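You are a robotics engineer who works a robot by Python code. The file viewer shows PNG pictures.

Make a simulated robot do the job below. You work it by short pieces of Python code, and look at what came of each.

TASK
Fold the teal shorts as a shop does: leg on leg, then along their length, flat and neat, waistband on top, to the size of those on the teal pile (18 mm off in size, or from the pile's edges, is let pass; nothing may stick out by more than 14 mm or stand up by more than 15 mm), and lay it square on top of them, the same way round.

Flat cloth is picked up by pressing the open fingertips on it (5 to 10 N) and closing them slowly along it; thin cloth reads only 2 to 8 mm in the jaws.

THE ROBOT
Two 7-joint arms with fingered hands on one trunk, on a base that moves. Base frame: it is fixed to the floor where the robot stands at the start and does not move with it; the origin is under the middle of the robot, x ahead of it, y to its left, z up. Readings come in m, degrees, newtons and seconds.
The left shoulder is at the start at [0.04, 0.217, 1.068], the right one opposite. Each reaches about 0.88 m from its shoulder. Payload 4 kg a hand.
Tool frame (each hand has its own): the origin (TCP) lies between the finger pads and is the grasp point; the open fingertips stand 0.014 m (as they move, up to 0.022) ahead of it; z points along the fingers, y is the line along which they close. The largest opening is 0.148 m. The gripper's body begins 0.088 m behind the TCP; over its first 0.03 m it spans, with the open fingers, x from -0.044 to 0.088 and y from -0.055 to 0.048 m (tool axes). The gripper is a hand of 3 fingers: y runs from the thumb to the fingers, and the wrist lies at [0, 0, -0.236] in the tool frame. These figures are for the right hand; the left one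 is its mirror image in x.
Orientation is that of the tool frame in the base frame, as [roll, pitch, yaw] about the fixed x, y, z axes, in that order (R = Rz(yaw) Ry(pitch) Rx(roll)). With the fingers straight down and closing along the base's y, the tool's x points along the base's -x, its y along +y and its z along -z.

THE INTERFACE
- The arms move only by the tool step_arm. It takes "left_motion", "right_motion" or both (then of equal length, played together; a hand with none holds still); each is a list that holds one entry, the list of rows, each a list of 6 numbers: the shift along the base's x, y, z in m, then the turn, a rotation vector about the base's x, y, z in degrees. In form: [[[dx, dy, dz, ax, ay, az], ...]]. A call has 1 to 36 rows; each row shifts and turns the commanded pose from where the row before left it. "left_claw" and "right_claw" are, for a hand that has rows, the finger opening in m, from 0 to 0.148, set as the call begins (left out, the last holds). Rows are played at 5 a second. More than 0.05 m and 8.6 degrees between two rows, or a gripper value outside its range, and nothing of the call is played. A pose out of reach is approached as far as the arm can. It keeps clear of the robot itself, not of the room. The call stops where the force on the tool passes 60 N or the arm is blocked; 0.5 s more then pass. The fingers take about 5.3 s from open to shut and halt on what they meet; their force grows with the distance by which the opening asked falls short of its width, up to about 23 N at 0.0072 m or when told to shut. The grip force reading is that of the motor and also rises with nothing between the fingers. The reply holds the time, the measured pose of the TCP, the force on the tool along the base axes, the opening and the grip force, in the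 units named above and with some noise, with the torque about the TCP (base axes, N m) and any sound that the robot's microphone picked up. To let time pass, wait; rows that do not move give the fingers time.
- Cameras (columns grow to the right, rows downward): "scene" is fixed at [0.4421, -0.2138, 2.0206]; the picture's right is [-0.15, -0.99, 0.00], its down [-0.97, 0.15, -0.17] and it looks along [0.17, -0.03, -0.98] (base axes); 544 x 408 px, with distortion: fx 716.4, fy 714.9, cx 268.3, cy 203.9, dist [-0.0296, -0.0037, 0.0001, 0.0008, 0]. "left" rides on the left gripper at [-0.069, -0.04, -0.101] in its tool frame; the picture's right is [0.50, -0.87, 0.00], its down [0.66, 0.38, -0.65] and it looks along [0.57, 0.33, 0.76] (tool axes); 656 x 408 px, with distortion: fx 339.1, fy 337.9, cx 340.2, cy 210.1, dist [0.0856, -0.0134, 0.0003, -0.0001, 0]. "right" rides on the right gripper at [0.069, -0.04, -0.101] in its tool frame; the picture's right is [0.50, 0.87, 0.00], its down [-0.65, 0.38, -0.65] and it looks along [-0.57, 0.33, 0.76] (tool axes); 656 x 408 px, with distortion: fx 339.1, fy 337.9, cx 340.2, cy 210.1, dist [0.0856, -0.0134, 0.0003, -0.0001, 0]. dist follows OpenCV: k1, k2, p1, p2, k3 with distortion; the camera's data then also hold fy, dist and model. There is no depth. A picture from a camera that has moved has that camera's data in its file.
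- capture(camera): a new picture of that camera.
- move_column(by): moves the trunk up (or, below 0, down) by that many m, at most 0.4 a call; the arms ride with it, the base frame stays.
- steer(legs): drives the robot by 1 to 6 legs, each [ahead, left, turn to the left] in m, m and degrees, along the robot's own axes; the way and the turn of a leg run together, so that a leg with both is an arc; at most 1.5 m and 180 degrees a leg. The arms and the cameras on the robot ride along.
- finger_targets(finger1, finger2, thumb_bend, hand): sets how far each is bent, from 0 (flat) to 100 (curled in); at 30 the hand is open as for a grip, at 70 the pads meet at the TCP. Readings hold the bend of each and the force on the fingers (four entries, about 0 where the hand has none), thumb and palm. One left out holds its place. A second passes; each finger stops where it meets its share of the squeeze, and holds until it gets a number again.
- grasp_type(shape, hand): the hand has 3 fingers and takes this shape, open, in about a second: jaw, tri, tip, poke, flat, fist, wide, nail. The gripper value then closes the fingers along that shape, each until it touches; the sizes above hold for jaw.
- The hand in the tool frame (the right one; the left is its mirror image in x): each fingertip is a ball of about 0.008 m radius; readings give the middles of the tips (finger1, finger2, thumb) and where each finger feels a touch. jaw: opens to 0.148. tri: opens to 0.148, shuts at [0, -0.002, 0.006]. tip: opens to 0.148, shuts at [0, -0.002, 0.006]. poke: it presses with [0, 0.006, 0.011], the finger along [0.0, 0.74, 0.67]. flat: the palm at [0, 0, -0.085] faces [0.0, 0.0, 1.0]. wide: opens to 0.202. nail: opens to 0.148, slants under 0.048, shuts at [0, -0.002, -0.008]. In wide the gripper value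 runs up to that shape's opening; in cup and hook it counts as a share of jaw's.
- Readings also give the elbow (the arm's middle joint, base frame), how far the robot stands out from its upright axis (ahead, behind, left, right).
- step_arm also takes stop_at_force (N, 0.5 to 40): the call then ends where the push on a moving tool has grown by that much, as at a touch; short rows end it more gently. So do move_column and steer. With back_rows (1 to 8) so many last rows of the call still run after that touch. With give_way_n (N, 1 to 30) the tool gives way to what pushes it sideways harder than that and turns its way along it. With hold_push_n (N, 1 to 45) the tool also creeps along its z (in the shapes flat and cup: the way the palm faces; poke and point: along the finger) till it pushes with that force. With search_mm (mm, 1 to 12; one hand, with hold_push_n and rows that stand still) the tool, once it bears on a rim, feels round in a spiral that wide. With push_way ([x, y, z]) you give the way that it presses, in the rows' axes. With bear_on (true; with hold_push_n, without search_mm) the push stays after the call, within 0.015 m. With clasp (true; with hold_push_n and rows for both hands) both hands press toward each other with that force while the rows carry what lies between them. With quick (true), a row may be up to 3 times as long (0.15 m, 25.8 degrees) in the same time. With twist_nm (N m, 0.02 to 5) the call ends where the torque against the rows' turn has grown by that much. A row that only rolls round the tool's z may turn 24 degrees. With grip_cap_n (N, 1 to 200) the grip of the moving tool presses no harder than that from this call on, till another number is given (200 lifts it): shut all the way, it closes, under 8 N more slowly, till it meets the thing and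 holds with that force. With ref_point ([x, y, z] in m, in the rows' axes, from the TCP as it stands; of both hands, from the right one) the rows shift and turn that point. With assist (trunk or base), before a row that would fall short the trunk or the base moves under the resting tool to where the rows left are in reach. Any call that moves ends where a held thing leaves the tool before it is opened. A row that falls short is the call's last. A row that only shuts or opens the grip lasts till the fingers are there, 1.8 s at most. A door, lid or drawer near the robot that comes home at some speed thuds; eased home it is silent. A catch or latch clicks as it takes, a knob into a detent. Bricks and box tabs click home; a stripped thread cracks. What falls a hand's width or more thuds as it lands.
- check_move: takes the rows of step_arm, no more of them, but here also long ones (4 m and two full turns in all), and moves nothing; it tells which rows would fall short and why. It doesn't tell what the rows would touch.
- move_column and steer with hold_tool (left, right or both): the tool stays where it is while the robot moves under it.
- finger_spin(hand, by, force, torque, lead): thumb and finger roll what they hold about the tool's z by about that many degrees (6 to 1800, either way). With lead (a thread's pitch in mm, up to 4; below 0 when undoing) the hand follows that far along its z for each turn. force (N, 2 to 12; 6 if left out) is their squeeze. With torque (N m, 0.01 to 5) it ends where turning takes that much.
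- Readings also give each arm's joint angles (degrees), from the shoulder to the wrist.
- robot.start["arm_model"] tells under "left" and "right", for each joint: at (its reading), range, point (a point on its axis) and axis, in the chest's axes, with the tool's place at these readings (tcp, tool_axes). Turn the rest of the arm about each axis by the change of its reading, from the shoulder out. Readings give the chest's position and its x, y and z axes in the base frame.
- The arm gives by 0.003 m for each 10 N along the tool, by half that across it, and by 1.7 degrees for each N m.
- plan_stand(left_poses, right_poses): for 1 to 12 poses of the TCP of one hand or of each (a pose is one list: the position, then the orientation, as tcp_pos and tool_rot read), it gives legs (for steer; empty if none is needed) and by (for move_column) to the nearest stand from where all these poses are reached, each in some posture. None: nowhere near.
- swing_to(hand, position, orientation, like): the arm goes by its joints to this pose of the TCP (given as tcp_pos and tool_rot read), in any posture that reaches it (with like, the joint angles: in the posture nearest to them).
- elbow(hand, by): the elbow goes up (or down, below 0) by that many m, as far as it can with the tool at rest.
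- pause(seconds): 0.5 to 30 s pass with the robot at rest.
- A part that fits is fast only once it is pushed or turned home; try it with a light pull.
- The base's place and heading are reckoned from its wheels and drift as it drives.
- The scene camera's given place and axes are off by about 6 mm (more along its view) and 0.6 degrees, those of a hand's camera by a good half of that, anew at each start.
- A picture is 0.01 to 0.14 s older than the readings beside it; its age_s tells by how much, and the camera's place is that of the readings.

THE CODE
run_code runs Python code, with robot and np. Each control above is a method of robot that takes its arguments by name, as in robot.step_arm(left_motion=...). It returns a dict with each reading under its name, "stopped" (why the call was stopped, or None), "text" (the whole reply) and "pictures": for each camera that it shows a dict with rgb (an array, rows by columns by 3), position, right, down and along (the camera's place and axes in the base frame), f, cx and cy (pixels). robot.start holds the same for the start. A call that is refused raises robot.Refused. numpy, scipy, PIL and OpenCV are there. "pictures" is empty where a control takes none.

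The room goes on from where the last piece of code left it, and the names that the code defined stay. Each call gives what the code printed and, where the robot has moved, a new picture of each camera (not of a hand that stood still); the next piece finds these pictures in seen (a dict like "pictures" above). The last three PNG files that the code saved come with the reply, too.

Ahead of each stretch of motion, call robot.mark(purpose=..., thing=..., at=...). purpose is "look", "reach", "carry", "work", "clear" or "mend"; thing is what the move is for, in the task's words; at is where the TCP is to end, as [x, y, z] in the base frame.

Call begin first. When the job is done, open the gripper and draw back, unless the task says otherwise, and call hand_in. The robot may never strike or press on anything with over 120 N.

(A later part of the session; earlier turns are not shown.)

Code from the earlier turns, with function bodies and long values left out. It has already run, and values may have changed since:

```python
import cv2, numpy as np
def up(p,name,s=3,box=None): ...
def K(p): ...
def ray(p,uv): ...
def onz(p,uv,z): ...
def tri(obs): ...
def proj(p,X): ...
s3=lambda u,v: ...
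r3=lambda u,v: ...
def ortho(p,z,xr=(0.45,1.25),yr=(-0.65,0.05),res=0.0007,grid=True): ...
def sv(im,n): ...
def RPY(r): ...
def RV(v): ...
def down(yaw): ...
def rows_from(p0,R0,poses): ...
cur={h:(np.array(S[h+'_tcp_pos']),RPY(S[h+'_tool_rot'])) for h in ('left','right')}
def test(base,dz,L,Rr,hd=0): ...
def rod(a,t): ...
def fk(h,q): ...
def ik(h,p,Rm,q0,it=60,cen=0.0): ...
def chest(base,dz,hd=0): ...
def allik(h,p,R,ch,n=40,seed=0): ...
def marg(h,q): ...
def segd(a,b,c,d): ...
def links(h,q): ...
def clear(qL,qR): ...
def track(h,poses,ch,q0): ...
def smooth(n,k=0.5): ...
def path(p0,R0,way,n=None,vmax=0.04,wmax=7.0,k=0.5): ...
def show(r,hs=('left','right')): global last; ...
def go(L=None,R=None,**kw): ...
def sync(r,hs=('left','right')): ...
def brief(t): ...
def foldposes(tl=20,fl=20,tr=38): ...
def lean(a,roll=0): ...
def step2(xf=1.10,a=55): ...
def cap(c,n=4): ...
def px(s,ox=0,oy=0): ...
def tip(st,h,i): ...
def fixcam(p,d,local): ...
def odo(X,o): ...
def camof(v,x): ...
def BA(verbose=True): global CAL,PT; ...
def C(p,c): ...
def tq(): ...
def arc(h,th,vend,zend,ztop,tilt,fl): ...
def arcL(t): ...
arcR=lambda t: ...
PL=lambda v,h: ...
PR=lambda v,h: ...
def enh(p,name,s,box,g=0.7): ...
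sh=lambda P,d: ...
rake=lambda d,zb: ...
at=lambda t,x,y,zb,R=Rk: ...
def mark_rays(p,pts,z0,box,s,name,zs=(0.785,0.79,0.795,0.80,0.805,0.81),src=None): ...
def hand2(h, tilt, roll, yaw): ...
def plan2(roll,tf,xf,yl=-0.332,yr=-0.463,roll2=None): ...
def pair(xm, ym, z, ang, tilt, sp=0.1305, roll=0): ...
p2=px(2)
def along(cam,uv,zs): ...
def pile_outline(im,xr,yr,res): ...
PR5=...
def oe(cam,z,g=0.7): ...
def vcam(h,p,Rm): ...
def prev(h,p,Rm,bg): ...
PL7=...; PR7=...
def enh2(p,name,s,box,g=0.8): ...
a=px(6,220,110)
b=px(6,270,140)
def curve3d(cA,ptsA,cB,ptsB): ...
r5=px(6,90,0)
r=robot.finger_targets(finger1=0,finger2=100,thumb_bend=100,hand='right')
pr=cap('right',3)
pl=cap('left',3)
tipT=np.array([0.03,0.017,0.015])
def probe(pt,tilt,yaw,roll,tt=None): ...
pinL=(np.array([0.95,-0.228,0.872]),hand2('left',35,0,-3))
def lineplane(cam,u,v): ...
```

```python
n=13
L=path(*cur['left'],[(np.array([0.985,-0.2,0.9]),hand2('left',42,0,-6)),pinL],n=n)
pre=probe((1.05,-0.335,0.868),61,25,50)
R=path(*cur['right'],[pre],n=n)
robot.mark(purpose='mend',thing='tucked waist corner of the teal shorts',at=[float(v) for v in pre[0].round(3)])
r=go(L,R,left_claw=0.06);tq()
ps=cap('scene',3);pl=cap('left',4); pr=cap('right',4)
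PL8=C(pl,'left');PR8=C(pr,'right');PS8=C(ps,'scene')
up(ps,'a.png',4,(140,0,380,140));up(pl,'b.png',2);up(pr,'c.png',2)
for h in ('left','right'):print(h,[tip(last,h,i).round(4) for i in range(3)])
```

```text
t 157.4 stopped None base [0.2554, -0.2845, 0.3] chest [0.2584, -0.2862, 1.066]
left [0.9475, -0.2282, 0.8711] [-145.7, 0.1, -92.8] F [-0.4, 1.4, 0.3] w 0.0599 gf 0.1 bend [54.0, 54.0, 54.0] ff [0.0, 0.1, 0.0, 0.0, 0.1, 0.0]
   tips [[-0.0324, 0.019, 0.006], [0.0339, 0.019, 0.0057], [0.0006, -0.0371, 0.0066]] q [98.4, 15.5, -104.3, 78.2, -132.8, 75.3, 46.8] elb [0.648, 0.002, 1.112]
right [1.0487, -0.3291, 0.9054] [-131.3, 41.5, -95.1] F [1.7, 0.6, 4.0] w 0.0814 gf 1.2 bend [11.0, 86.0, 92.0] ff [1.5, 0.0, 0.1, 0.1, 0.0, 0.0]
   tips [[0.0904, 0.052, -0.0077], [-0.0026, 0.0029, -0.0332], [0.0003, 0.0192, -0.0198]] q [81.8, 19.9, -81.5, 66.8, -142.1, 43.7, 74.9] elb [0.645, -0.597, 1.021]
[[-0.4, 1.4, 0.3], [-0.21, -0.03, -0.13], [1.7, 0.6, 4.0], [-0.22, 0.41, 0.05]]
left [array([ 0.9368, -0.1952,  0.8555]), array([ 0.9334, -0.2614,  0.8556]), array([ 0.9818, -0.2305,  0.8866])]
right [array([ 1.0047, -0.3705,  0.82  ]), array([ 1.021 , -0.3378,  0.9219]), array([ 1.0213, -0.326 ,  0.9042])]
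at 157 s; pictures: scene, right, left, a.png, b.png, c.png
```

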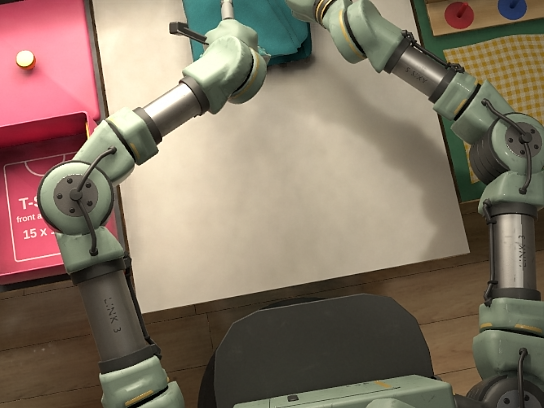

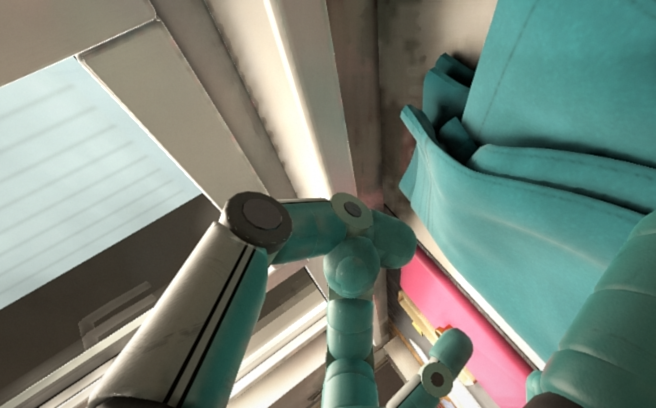

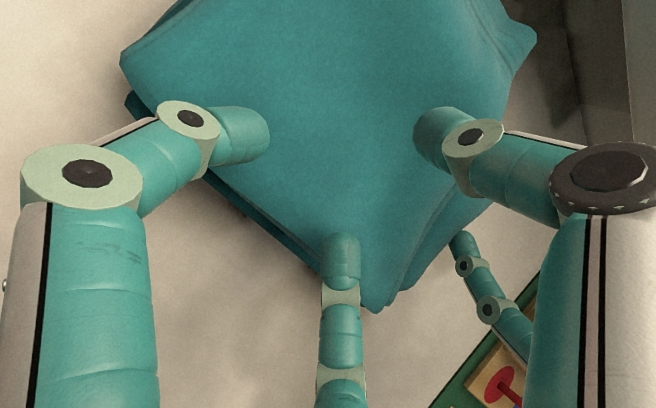

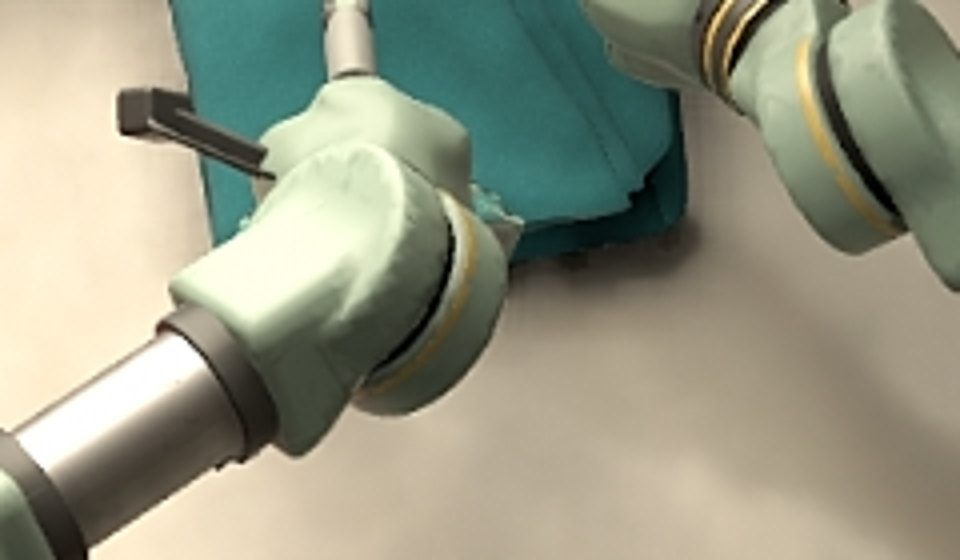

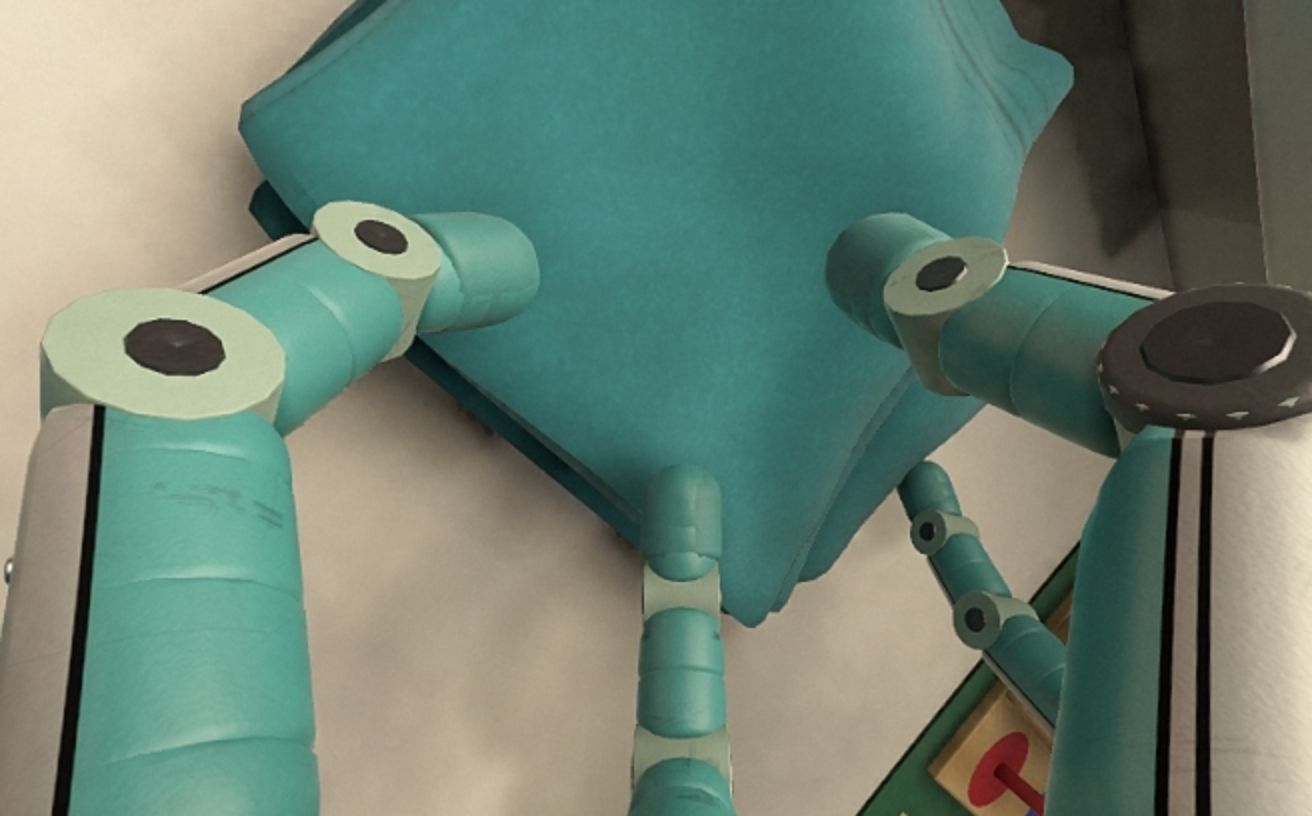

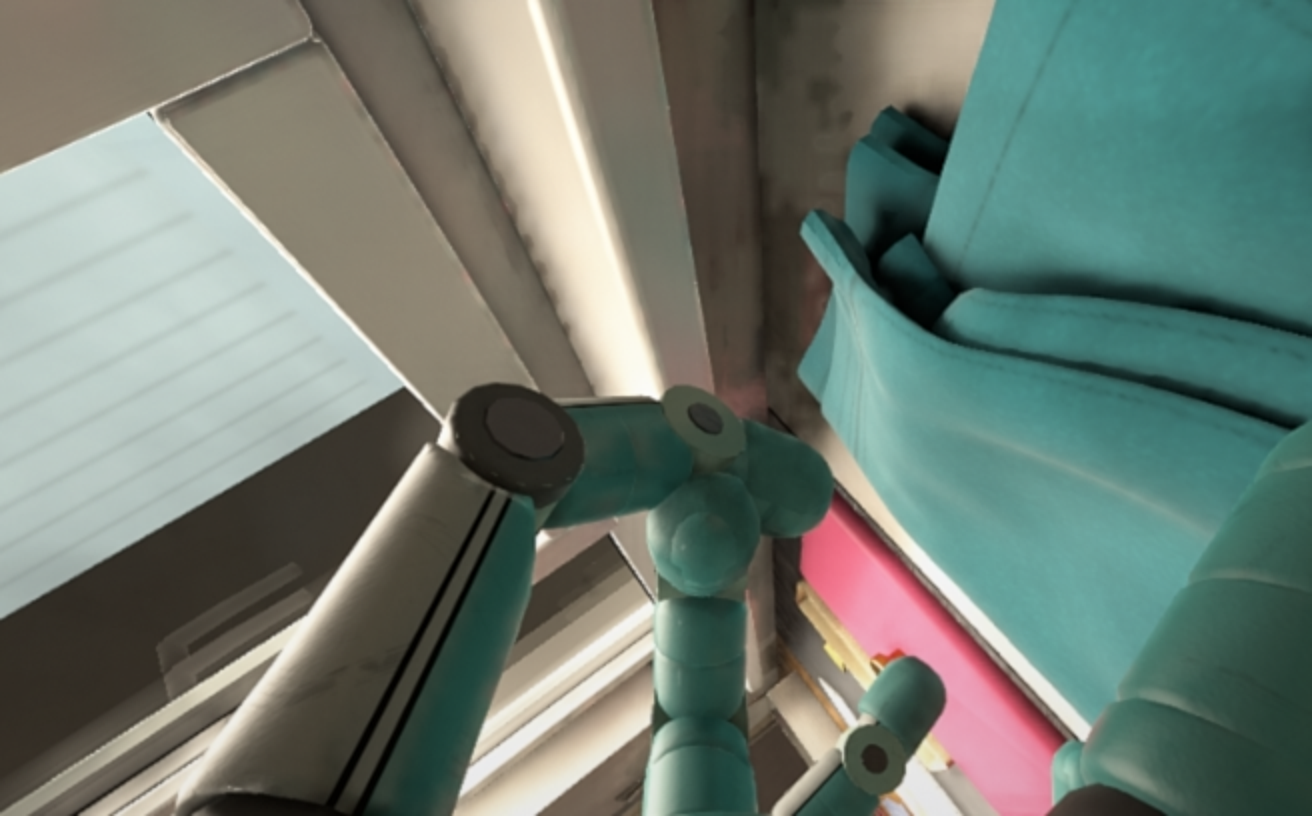

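```python
enh2(pr,'a.png',8,(390,40,530,200),g=0.55)
r=robot.finger_targets(finger1=15,hand='right');show(r,('right',))
print([tip(last,'right',i).round(4) for i in range(3)])
# finger joint geometry
pl=cap('left',4);PL9=C(pl,'left');up(pl,'b.png',6,(430,210,560,380))
```

```text
t 159.6 stopped None base [0.2554, -0.2845, 0.3] chest [0.2585, -0.2863, 1.066]
right [1.0486, -0.3284, 0.9048] [-131.4, 41.4, -95.2] F [1.0, 0.7, 2.3] w 0.0777 gf 0.1 bend [15.0, 88.0, 92.0] ff [0.0, 0.0, 0.0, 0.1, 0.1, 0.0]
   tips [[0.0855, 0.0495, -0.0037], [-0.0001, 0.0023, -0.0355], [0.0003, 0.0192, -0.0198]] q [81.8, 19.8, -81.5, 66.8, -142.2, 43.8, 74.9] elb [0.645, -0.596, 1.021]
[array([ 1.0095, -0.3662,  0.8222]), array([ 1.0193, -0.3401,  0.9212]), array([ 1.0212, -0.3253,  0.9036])]
at 160 s; pictures: scene, right, a.png, b.png
```

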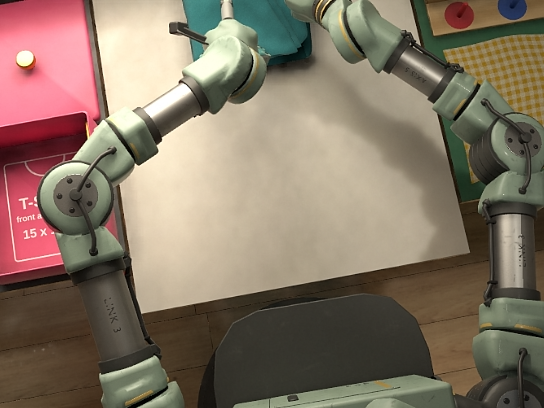

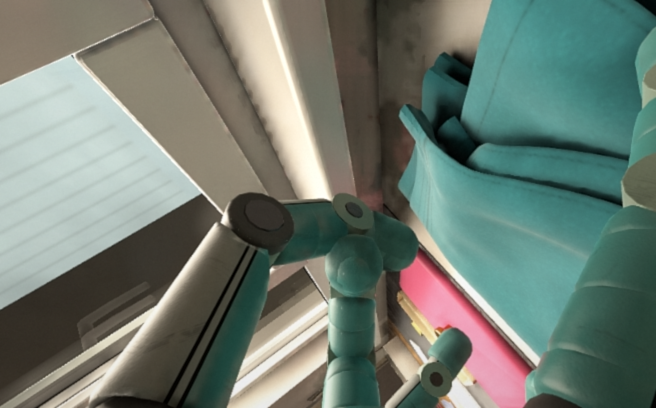

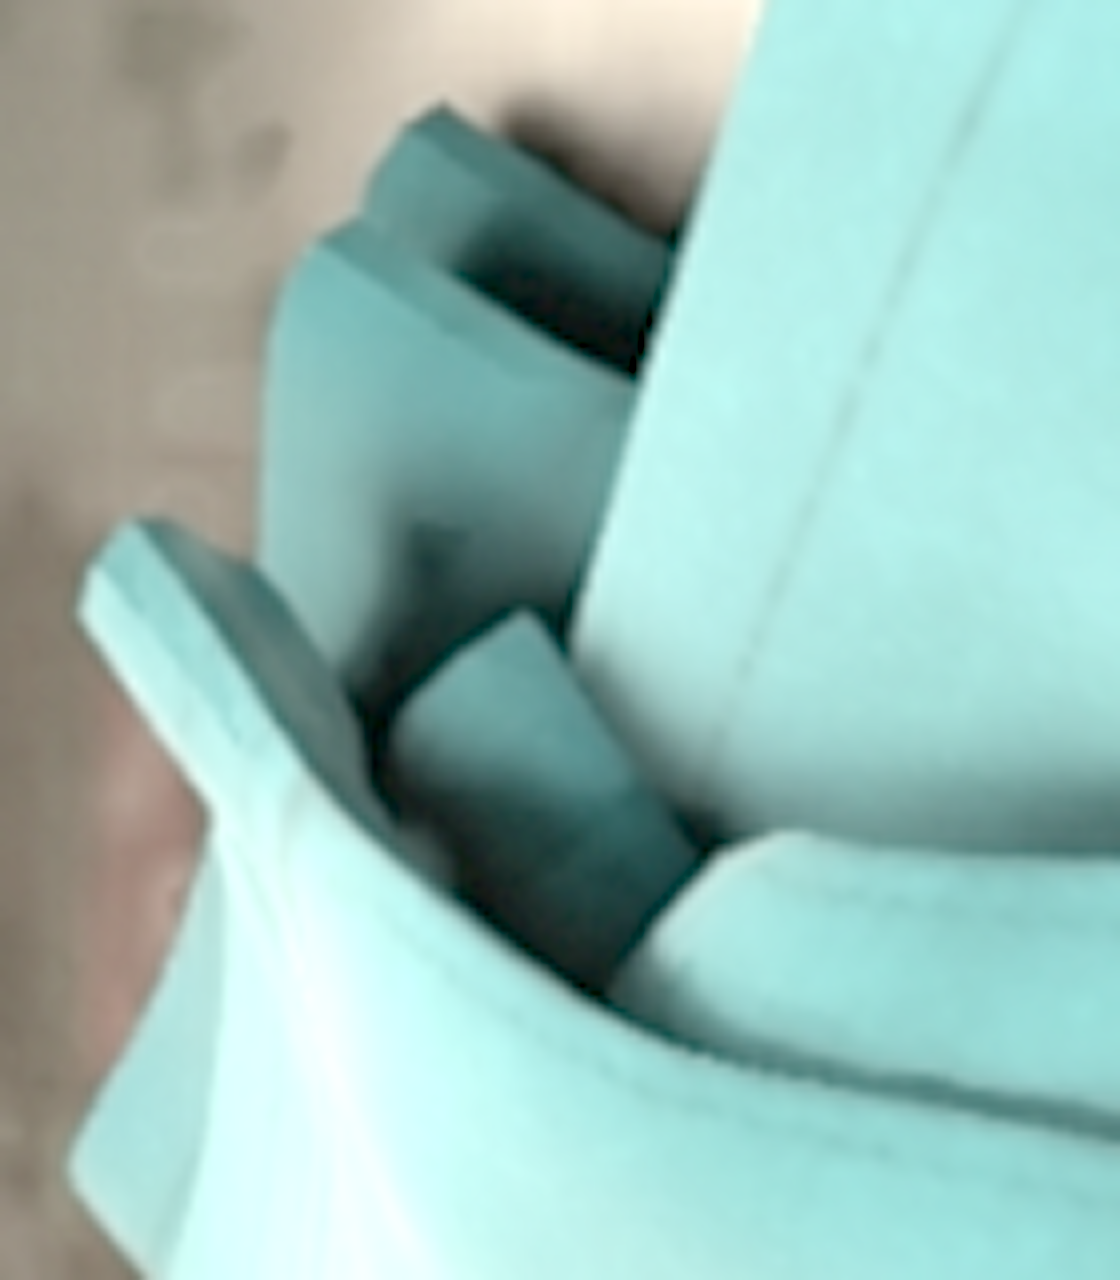

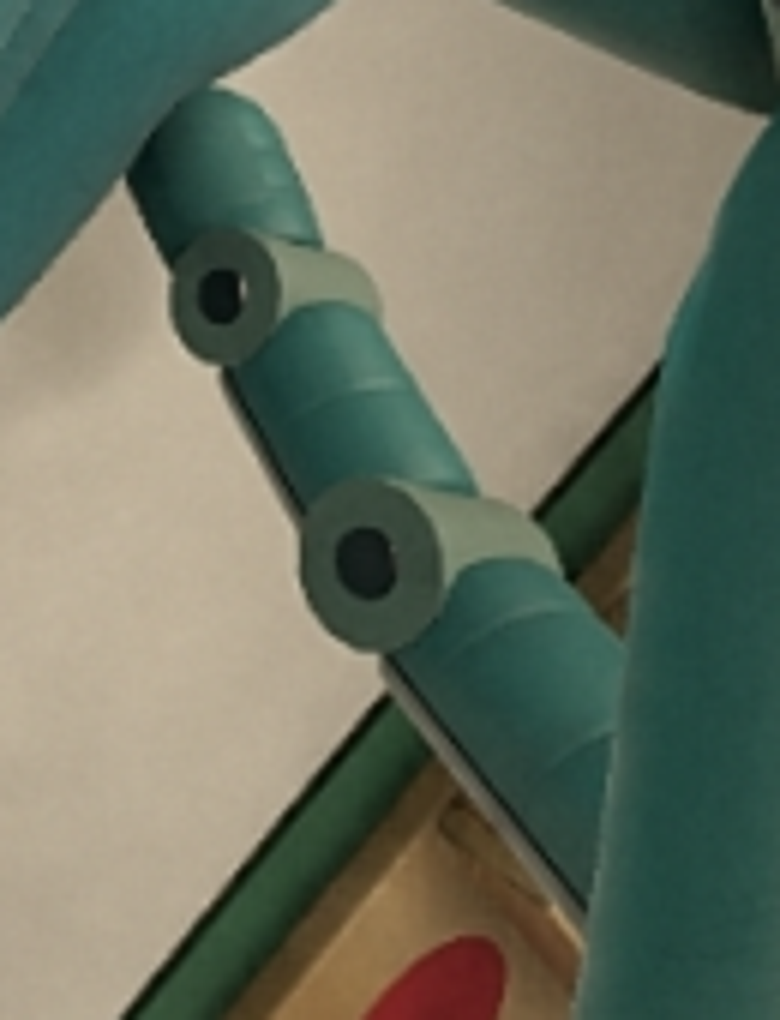

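```python
c8=px(8,390,40)
print('flap corner',tri([(PR7,b(750,415)),(PR8,c8(522,607))]), tri([(PR7,b(750,415)),(PR8,c8(522,607)),(PR5,r5(490,287))]))
print('flap far',tri([(PR7,b(640,435)),(PR8,c8(400,710))]))
print('low bend',tri([(PR7,b(900,620)),(PR8,c8(790,830))]))
print('top corner',tri([(PR7,b(530,225)),(PR8,c8(135,520))]))
print('top seam',tri([(PR7,b(605,440)),(PR8,c8(305,770))]))
print('pile corner',tri([(PR7,b(680,135)),(PR8,c8(320,240))]))
print('long L',tri([(PR7,b(72,605)),(PR8,c8(70,1165)),(PL7,a(420,198))]))
for nm,uv in (('flap edge',(610,730)),('flap edge2',(700,850)),('flap far2',(388,760)),('hem edge',(575,640)),('hem edge2',(700,200))):
    print(nm,[onz(PR8,c8(*uv),z).round(4) for z in (0.81,0.815,0.82)])
# hem edge: line match
hemA=[c8(*q) for q in ((580,620),(640,380),(700,190),(765,5))];hemB=[b(*q) for q in ((755,440),(900,335),(1250,110))]
for o in curve3d(PR8,hemA,PR7,hemB):print('hem',o)
topA=[c8(*q) for q in ((400,855),(500,935),(600,1000),(700,1045),(900,1095),(1100,1135))];topB=[b(*q) for q in ((605,440),(700,555),(790,665),(840,725),(1000,845),(1250,1030))]
for o in curve3d(PR8,topA,PR7,topB):print('top edge',o)
# finger joints in the tool frame
Rr=RPY(last['right_tool_rot']);pr0=np.array(last['right_tcp_pos'])
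rad=np.array([np.cos(np.radians(30)),0.5,0]);nrm=np.array([-0.5,np.cos(np.radians(30)),0])
f6=px(6,430,210)
for nm,uv,w in (('DIP',(222,297),0.009),('PIP',(366,563),0.011),('tip',(205,160),0)):
    o,d=ray(PL9,f6(*uv));o=Rr.inv().apply(o-pr0);d=Rr.inv().apply(d);t=(w-o@nrm)/(d@nrm);X=o+t*d;print(nm,round(X@rad,4),round(X[2],4))
```

```text
flap corner (array([ 1.0735, -0.2915,  0.8192]), [0.0002, 0.0002]) (array([ 1.0743, -0.2896,  0.8173]), [0.0007, 0.0004, 0.0005])
flap far (array([ 1.0775, -0.2812,  0.8242]), [0.0, 0.0])
low bend (array([ 1.0454, -0.301 ,  0.8266]), [0.0005, 0.0005])
top corner (array([ 1.1038, -0.2822,  0.8273]), [0.0003, 0.0003])
top seam (array([ 1.0756, -0.285 ,  0.8353]), [0.0, 0.0])
pile corner (array([ 1.1104, -0.291 ,  0.8052]), [0.0005, 0.0005])
long L (array([ 1.1104, -0.167 ,  0.8183]), [0.0007, 0.0029, 0.0035])
flap edge [array([ 1.0697, -0.275 ,  0.81  ]), array([ 1.0664, -0.2817,  0.815 ]), array([ 1.0632, -0.2884,  0.82  ])]
flap edge2 [array([ 1.0593, -0.2709,  0.81  ]), array([ 1.0565, -0.2778,  0.815 ]), array([ 1.0537, -0.2847,  0.82  ])]
flap far2 [array([ 1.0889, -0.254 ,  0.81  ]), array([ 1.0849, -0.2616,  0.815 ]), array([ 1.0809, -0.2692,  0.82  ])]
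hem edge [array([ 1.0748, -0.2803,  0.81  ]), array([ 1.0714, -0.2868,  0.815 ]), array([ 1.068 , -0.2933,  0.82  ])]
hem edge2 [array([ 1.0756, -0.3178,  0.81  ]), array([ 1.0722, -0.3228,  0.815 ]), array([ 1.0687, -0.3278,  0.82  ])]
hem (array([ 1.0725, -0.2868,  0.8135]), 0.35)
hem (array([ 1.0728, -0.3087,  0.8145]), 0.06)
hem (array([ 1.0724, -0.3234,  0.815 ]), 0.18)
hem (array([ 1.0719, -0.3353,  0.815 ]), 0.18)
top edge (array([ 1.0626, -0.2916,  0.8395]), 0.18)
top edge (array([ 1.0518, -0.2963,  0.842 ]), 0.1)
top edge (array([ 1.0435, -0.2989,  0.8425]), 0.09)
top edge (array([ 1.037 , -0.3006,  0.8415]), 0.22)
top edge (array([ 1.0264, -0.3054,  0.839 ]), 0.07)
top edge (array([ 1.0176, -0.3086,  0.8355]), 0.22)
DIP 0.0916 -0.0246
PIP 0.0724 -0.0531
tip 0.1021 -0.0053
at 160 s; pictures: none, as the robot has not moved
```

```python
tipT=np.array(last['right_fingertips'][0]);print(tipT)
pre=probe((1.050,-0.322,0.838),78,55,60)
ins=probe((1.066,-0.282,0.829),78,55,60);prs=probe((1.066,-0.282,0.819),78,55,60);end=probe((1.101,-0.284,0.815),80,38,60)
Rall=path(*cur['right'],[probe((1.025,-0.355,0.852),68,36,54),pre,ins,prs,end],n=34)
c=robot.check_move(right_motion=[rows_from(*cur['right'],Rall)]);print(brief(c['text']))
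print(pre[0],ins[0],end[0])
n=12
R=path(*cur['right'],[probe((1.025,-0.355,0.852),68,36,54),pre],n=n)
print(np.array([p+Q.apply(tipT) for p,Q in R]).round(3))
c=robot.check_move(right_motion=[rows_from(*cur['right'],R)]);print(brief(c['text']))
```

```text
[ 0.0855  0.0495 -0.0037]
right hand would fall short: row 20, 21, 22 (row 20: the arm is stretched; short by 0.005 m and 0.0 degrees; the last pose is in reach with the trunk moved by -0.05 m; wi
[ 1.064  -0.3023  0.9339] [ 1.08   -0.2623  0.9249] [ 1.1175 -0.2713  0.9117]
[[ 1.014 -0.364  0.828]
 [ 1.016 -0.362  0.836]
 [ 1.019 -0.36   0.845]
 [ 1.022 -0.357  0.851]
 [ 1.026 -0.354  0.852]
 [ 1.029 -0.35   0.85 ]
 [ 1.033 -0.345  0.849]
 [ 1.037 -0.34   0.847]
 [ 1.041 -0.335  0.845]
 [ 1.044 -0.33   0.843]
 [ 1.048 -0.325  0.84 ]
 [ 1.05  -0.322  0.838]]
every row is in reach
at 160 s; pictures: scene
```

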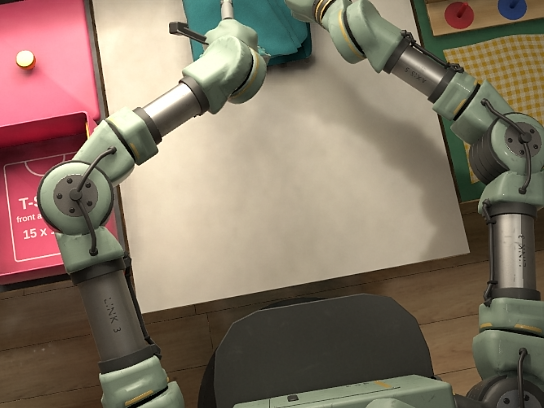

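```python
for t,yw,t2,yw2 in ((80,50,81,35),(80,47,81,33),(82,50,82,36)):
    pre=probe((1.048,-0.320,0.838),t,yw,60)
    ins=probe((1.066,-0.282,0.829),t,yw,60);prs=probe((1.066,-0.282,0.818),t,yw,60);end=probe((1.104,-0.284,0.813),t2,yw2,60)
    Rall=path(*cur['right'],[probe((1.025,-0.355,0.852),68,36,54),pre,ins,prs,end],n=36)
    c=robot.check_move(right_motion=[rows_from(*cur['right'],Rall)]);print(t,yw,brief(c['text']))
```

```text
80 50 right hand would fall short: row 35 (row 35: the arm is stretched; short by 0.003 m and 0.0 degrees; the last pose is in reach with the trunk moved by -0.05 m; with assis
80 47 every row is in reach
82 50 every row is in reach
at 160 s; pictures: scene
```

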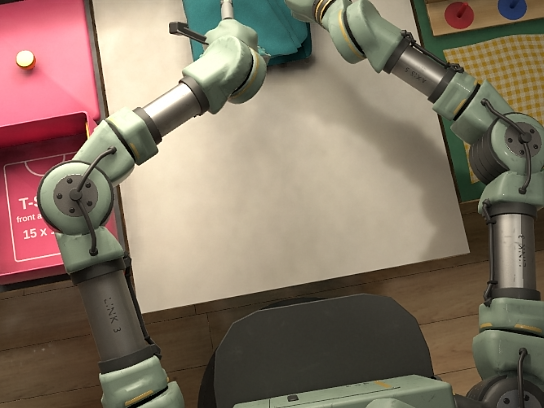

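```python
n=12
pre=probe((1.064,-0.322,0.836),81,49,60)
R=path(*cur['right'],[probe((1.03,-0.355,0.852),68,34,54),pre],n=n)
L=path(*cur['left'],[(np.array([0.953,-0.228,0.847]),cur['left'][1])],n=n)
robot.mark(purpose='mend',thing='tucked waist corner of the teal shorts',at=[float(v) for v in pre[0].round(3)])
r=go(L,R);tq()
r=go(L=[cur['left']]*8,hold_push_n=7,push_way=[0,0,-1],bear_on=True);tq()
print(r['text'][:300])
ps=cap('scene',3);pl=cap('left',4); pr=cap('right',4)
PL9=C(pl,'left');PR9=C(pr,'right');PS9=C(ps,'scene')
up(ps,'a.png',4,(140,0,380,140));up(pl,'b.png',2);up(pr,'c.png',2)
print([tip(last,'left',i).round(4) for i in range(3)])
```

```text
t 163.6 stopped None base [0.2554, -0.2845, 0.3] chest [0.2585, -0.2862, 1.066]
left [0.9506, -0.2281, 0.8462] [-145.8, 0.1, -92.8] F [-1.0, 0.5, 2.1] w 0.0596 gf 0.0 bend [54.0, 54.0, 54.0] ff [0.1, 0.0, 0.0, 0.0, 0.1, 0.1]
   tips [[-0.0327, 0.0186, 0.0062], [0.0339, 0.019, 0.0057], [0.0006, -0.0371, 0.0066]] q [95.8, 15.1, -104.7, 77.0, -134.5, 73.4, 48.0] elb [0.65, 0.0, 1.096]
right [1.0748, -0.3086, 0.9324] [-109.0, 58.3, -57.2] F [1.0, 1.8, 3.8] w 0.0773 gf 0.1 bend [15.0, 91.0, 90.0] ff [0.1, 0.1, 0.0, 0.0, 0.1, 0.1]
   tips [[0.086, 0.0506, -0.0035], [0.0052, -0.0018, -0.0361], [0.0005, 0.0179, -0.0163]] q [72.0, 11.0, -51.2, 36.5, -73.8, 39.7, -17.1] elb [0.645, -0.547, 0.973]
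[[-1.0, 0.5, 2.1], [-0.1, 0.02, -0.03], [1.0, 1.8, 3.8], [-0.54, 0.41, -0.05]]
t 165.8 stopped None base [0.2554, -0.2845, 0.3] chest [0.2578, -0.2862, 1.066]
left [0.9504, -0.2279, 0.8429] [-145.7, 0.0, -92.8] F [-2.2, 0.7, 6.6] w 0.0599 gf 0.1 bend [54.0, 54.0, 54.0] ff [0.0, 0.1, 0.0, 0.0, 0.0, 0.0]
   tips [[-0.0318, 0.0186, 0.006], [0.0327, 0.0181, 0.0053], [0.0006, -0.0371, 0.0066]] q [95.4, 15.1, -104.7, 76.9, -134.7, 73.2, 48.1] elb [0.65, 0.0, 1.093]
[[-2.2, 0.7, 6.6], [-0.08, 0.01, 0.0], [1.1, 2.0, 3.5], [-0.5, 0.37, -0.06]]
time_s: 165.8
left_tcp_pos: [0.9504, -0.2279, 0.8429]
left_tool_rot: [-145.7, 0.0, -92.8]
left_force: [-2.2, 0.7, 6.6]
left_mean force: [-2.01, 0.81, 4.94]
left_still pressing with: 7
left_wrist_torque: [-0.08, 0.01, 0.0]
left_grip_width: 0.0599
left_finger_force: 0.1
left_shape: jaw
left_bend: [54.
[array([ 0.94  , -0.1956,  0.8275]), array([ 0.9369, -0.26  ,  0.8283]), array([ 0.9847, -0.2302,  0.8584])]
at 166 s; pictures: scene, right, left, a.png, b.png, c.png
```

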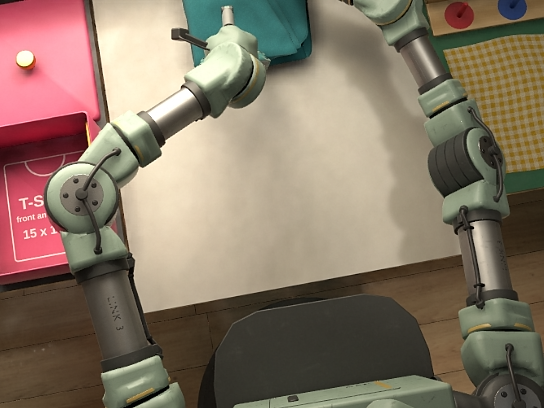

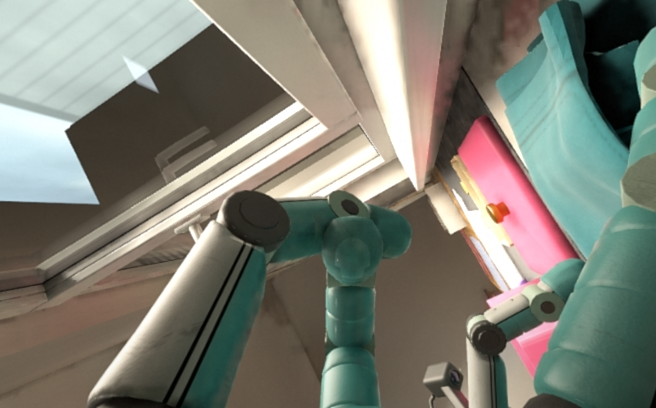

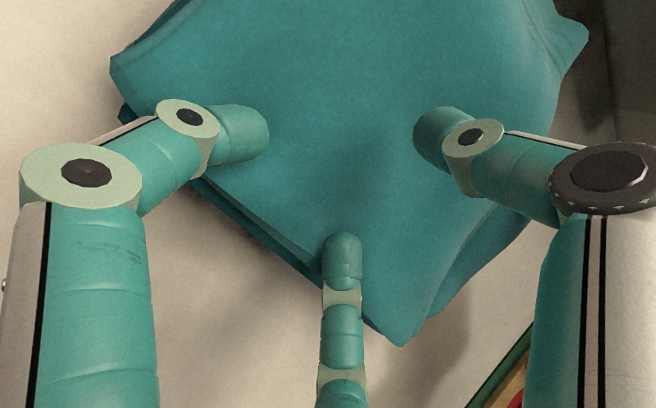

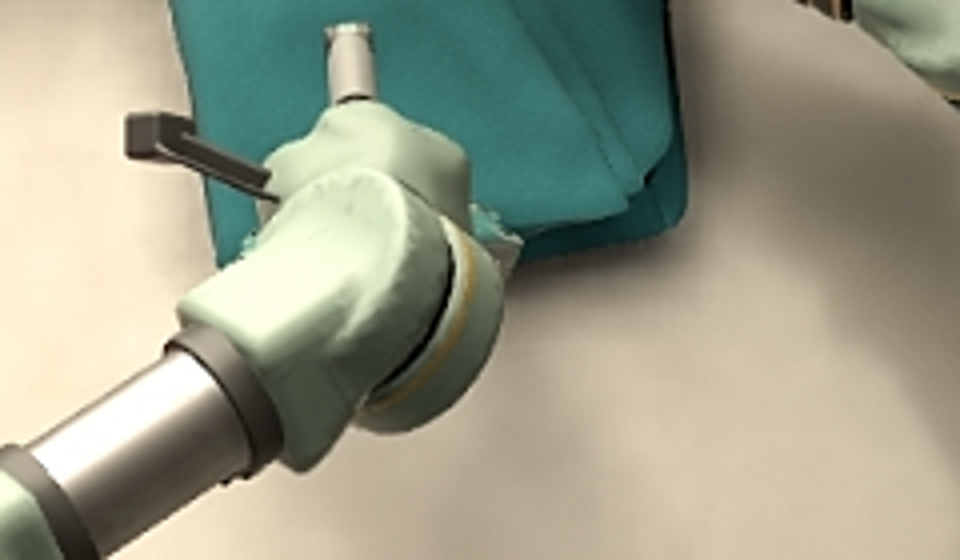

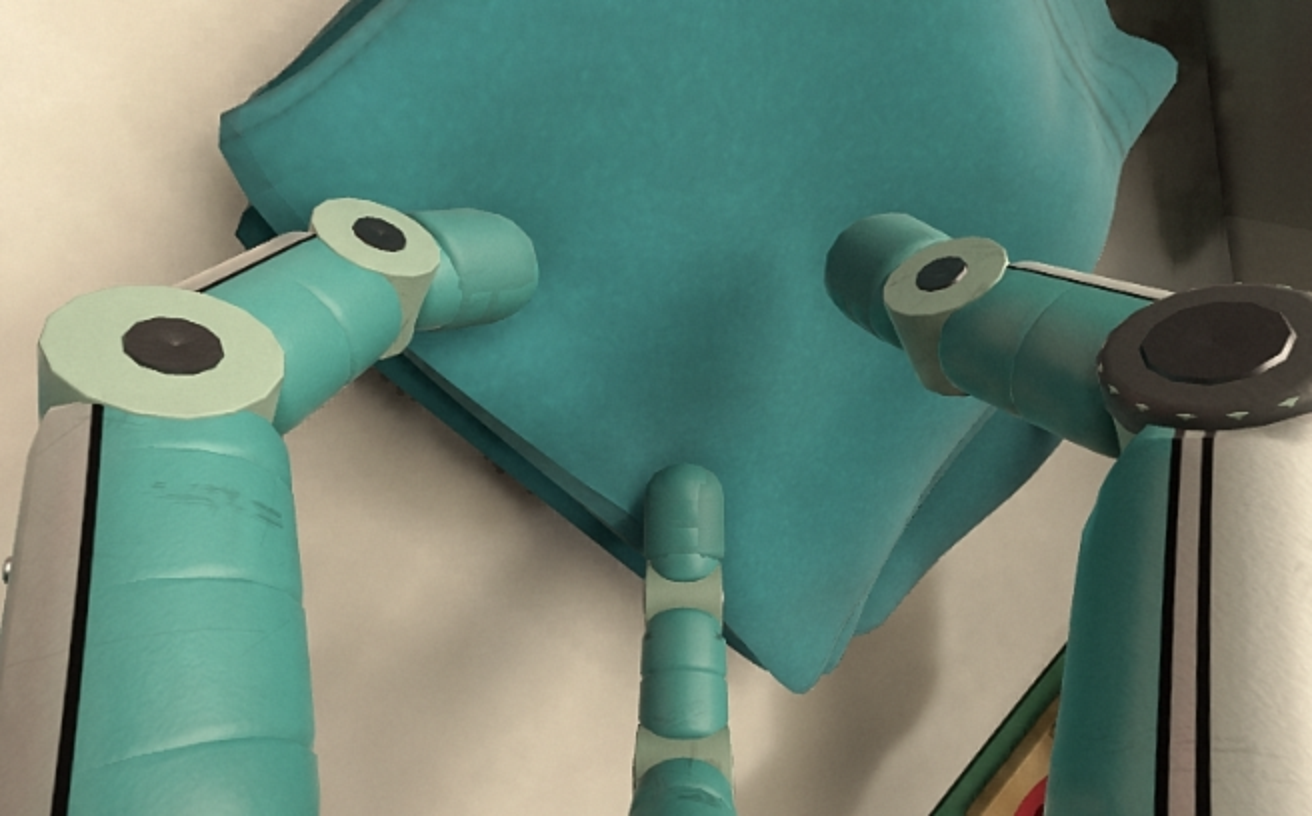

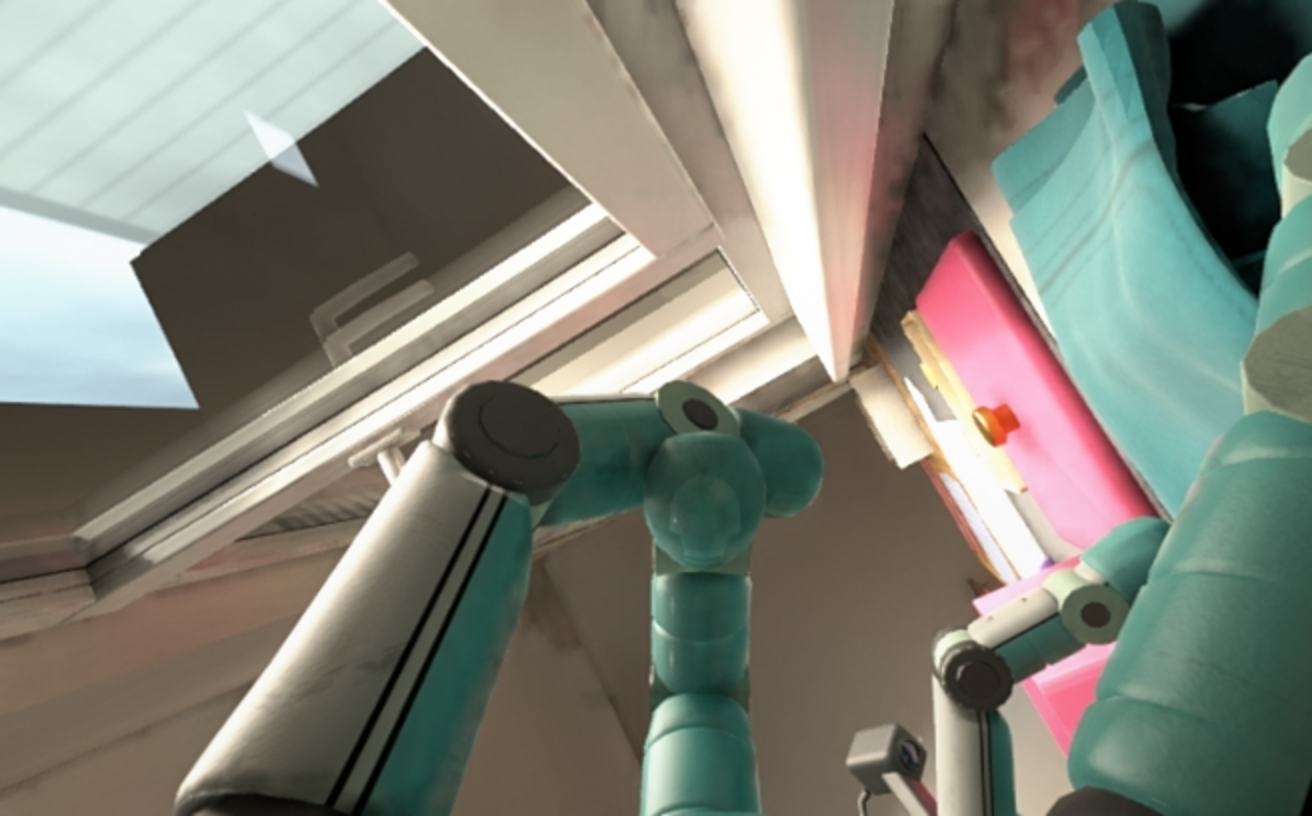

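```python
im=pr['rgb'][0:190,520:656].astype(float)/255
im=cv2.resize(im,None,fx=6,fy=6,interpolation=cv2.INTER_CUBIC).clip(0,1)**0.4
im=(im*255).astype(np.uint8).copy()
for X in ((1.074,-0.29,0.818),(1.0775,-0.281,0.824),(1.069,-0.284,0.82),(1.0756,-0.285,0.8353),(1.0454,-0.301,0.8266),(1.1038,-0.2822,0.8273)):
    u,v=proj(PR9,np.array(X))[0];cv2.circle(im,(int((u-520+.5)*6),int((v+.5)*6)),5,(255,0,0),2)
sv(im,'a.png')
print([tip(last,'right',i).round(4) for i in range(3)],cur['right'][0],last['right_tcp_pos'])
```

```text
[array([ 1.0606, -0.3239,  0.8351]), array([ 1.0548, -0.3403,  0.9351]), array([ 1.0531, -0.3118,  0.9267])] [ 1.0766 -0.3077  0.933 ] [1.0743, -0.3086, 0.9328]
at 166 s; pictures: a.png
```

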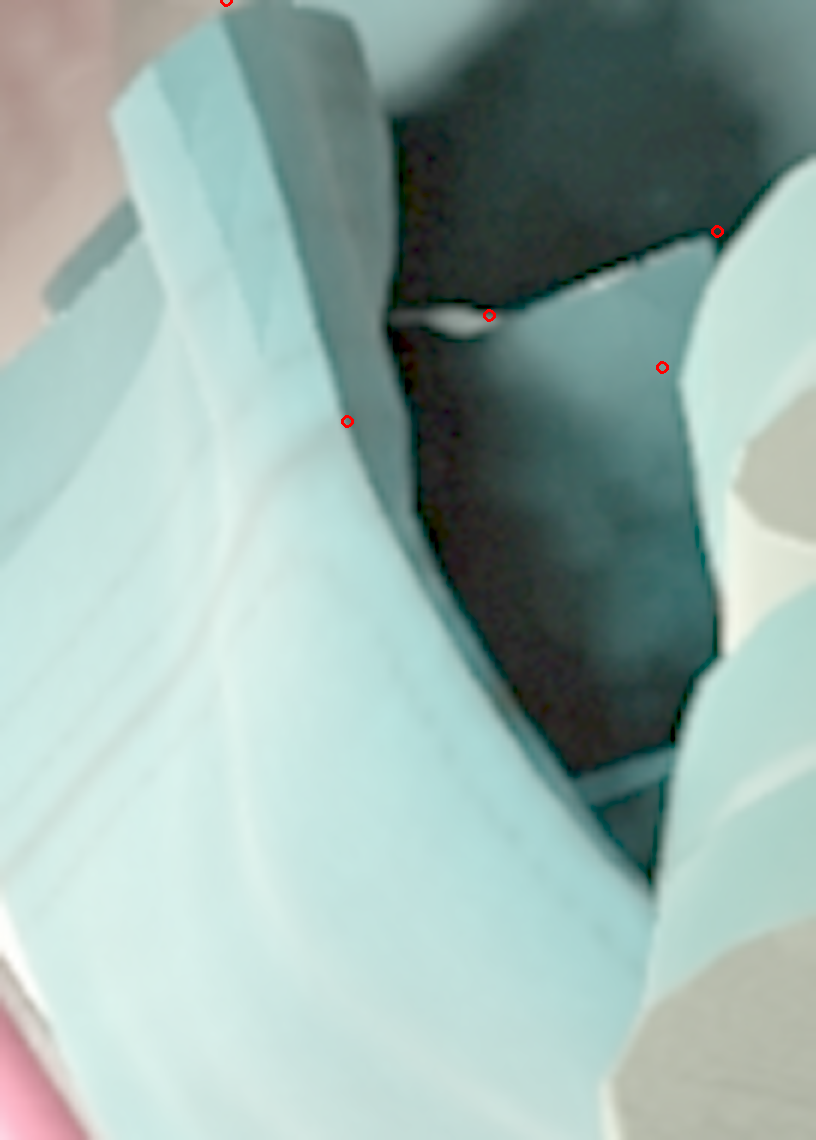

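```python
off=np.array([0.0034,0.002,0.001])
def pb(p,t=81,y=49): return probe(np.array(p)+off,t,y,60)
R=path(*cur['right'],[pb((1.066,-0.300,0.832)),pb((1.068,-0.283,0.8305))],n=6)
R+=path(*R[-1],[pb((1.068,-0.2815,0.8205))],n=4)+[pb((1.068,-0.2815,0.8205))]*2
c=robot.check_move(right_motion=[rows_from(*cur['right'],R)]);print(brief(c['text']))
if 'every row' in c['text']:
    robot.mark(purpose='mend',thing='tucked waist corner of the teal shorts',at=[float(v) for v in R[-1][0].round(3)])
    r=go(R=R);tq();print(r.get('right_mean force'),r.get('left_still pressing with'))
    print(tip(last,'right',0).round(4))
    pl=cap('left',4); pr=cap('right',4);PR10=C(pr,'right')
    def zoomR(pr,name,g=0.5):
        im=pr['rgb'][0:220,450:656].astype(float)/255
        im=cv2.resize(im,None,fx=5,fy=5,interpolation=cv2.INTER_CUBIC).clip(0,1)**g
        sv((im*255).astype(np.uint8),name)
    zoomR(pr,'a.png');up(pl,'b.png',2)
```

```text
every row is in reach
t 168.9 stopped None base [0.2554, -0.2845, 0.3] chest [0.2576, -0.2861, 1.066]
right [1.0831, -0.266, 0.9187] [-108.7, 58.5, -56.9] F [1.3, 1.5, 5.3] w 0.0762 gf 0.1 bend [16.0, 92.0, 91.0] ff [0.0, 0.1, 0.0, 0.0, 0.0, 0.0]
   tips [[0.085, 0.0496, -0.0032], [0.0072, -0.003, -0.0363], [-0.0004, 0.0185, -0.0166]] q [75.0, 0.8, -46.5, 18.9, -69.9, 42.6, -31.5] elb [0.652, -0.484, 0.992]
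[[-1.4, 0.5, 6.8], [-0.13, 0.02, 0.01], [1.3, 1.5, 5.3], [-0.64, 0.47, -0.03]]
[1.28, 1.35, 5.5] 7
[ 1.0701 -0.2807  0.8222]
at 169 s; pictures: scene, right, a.png, b.png
```

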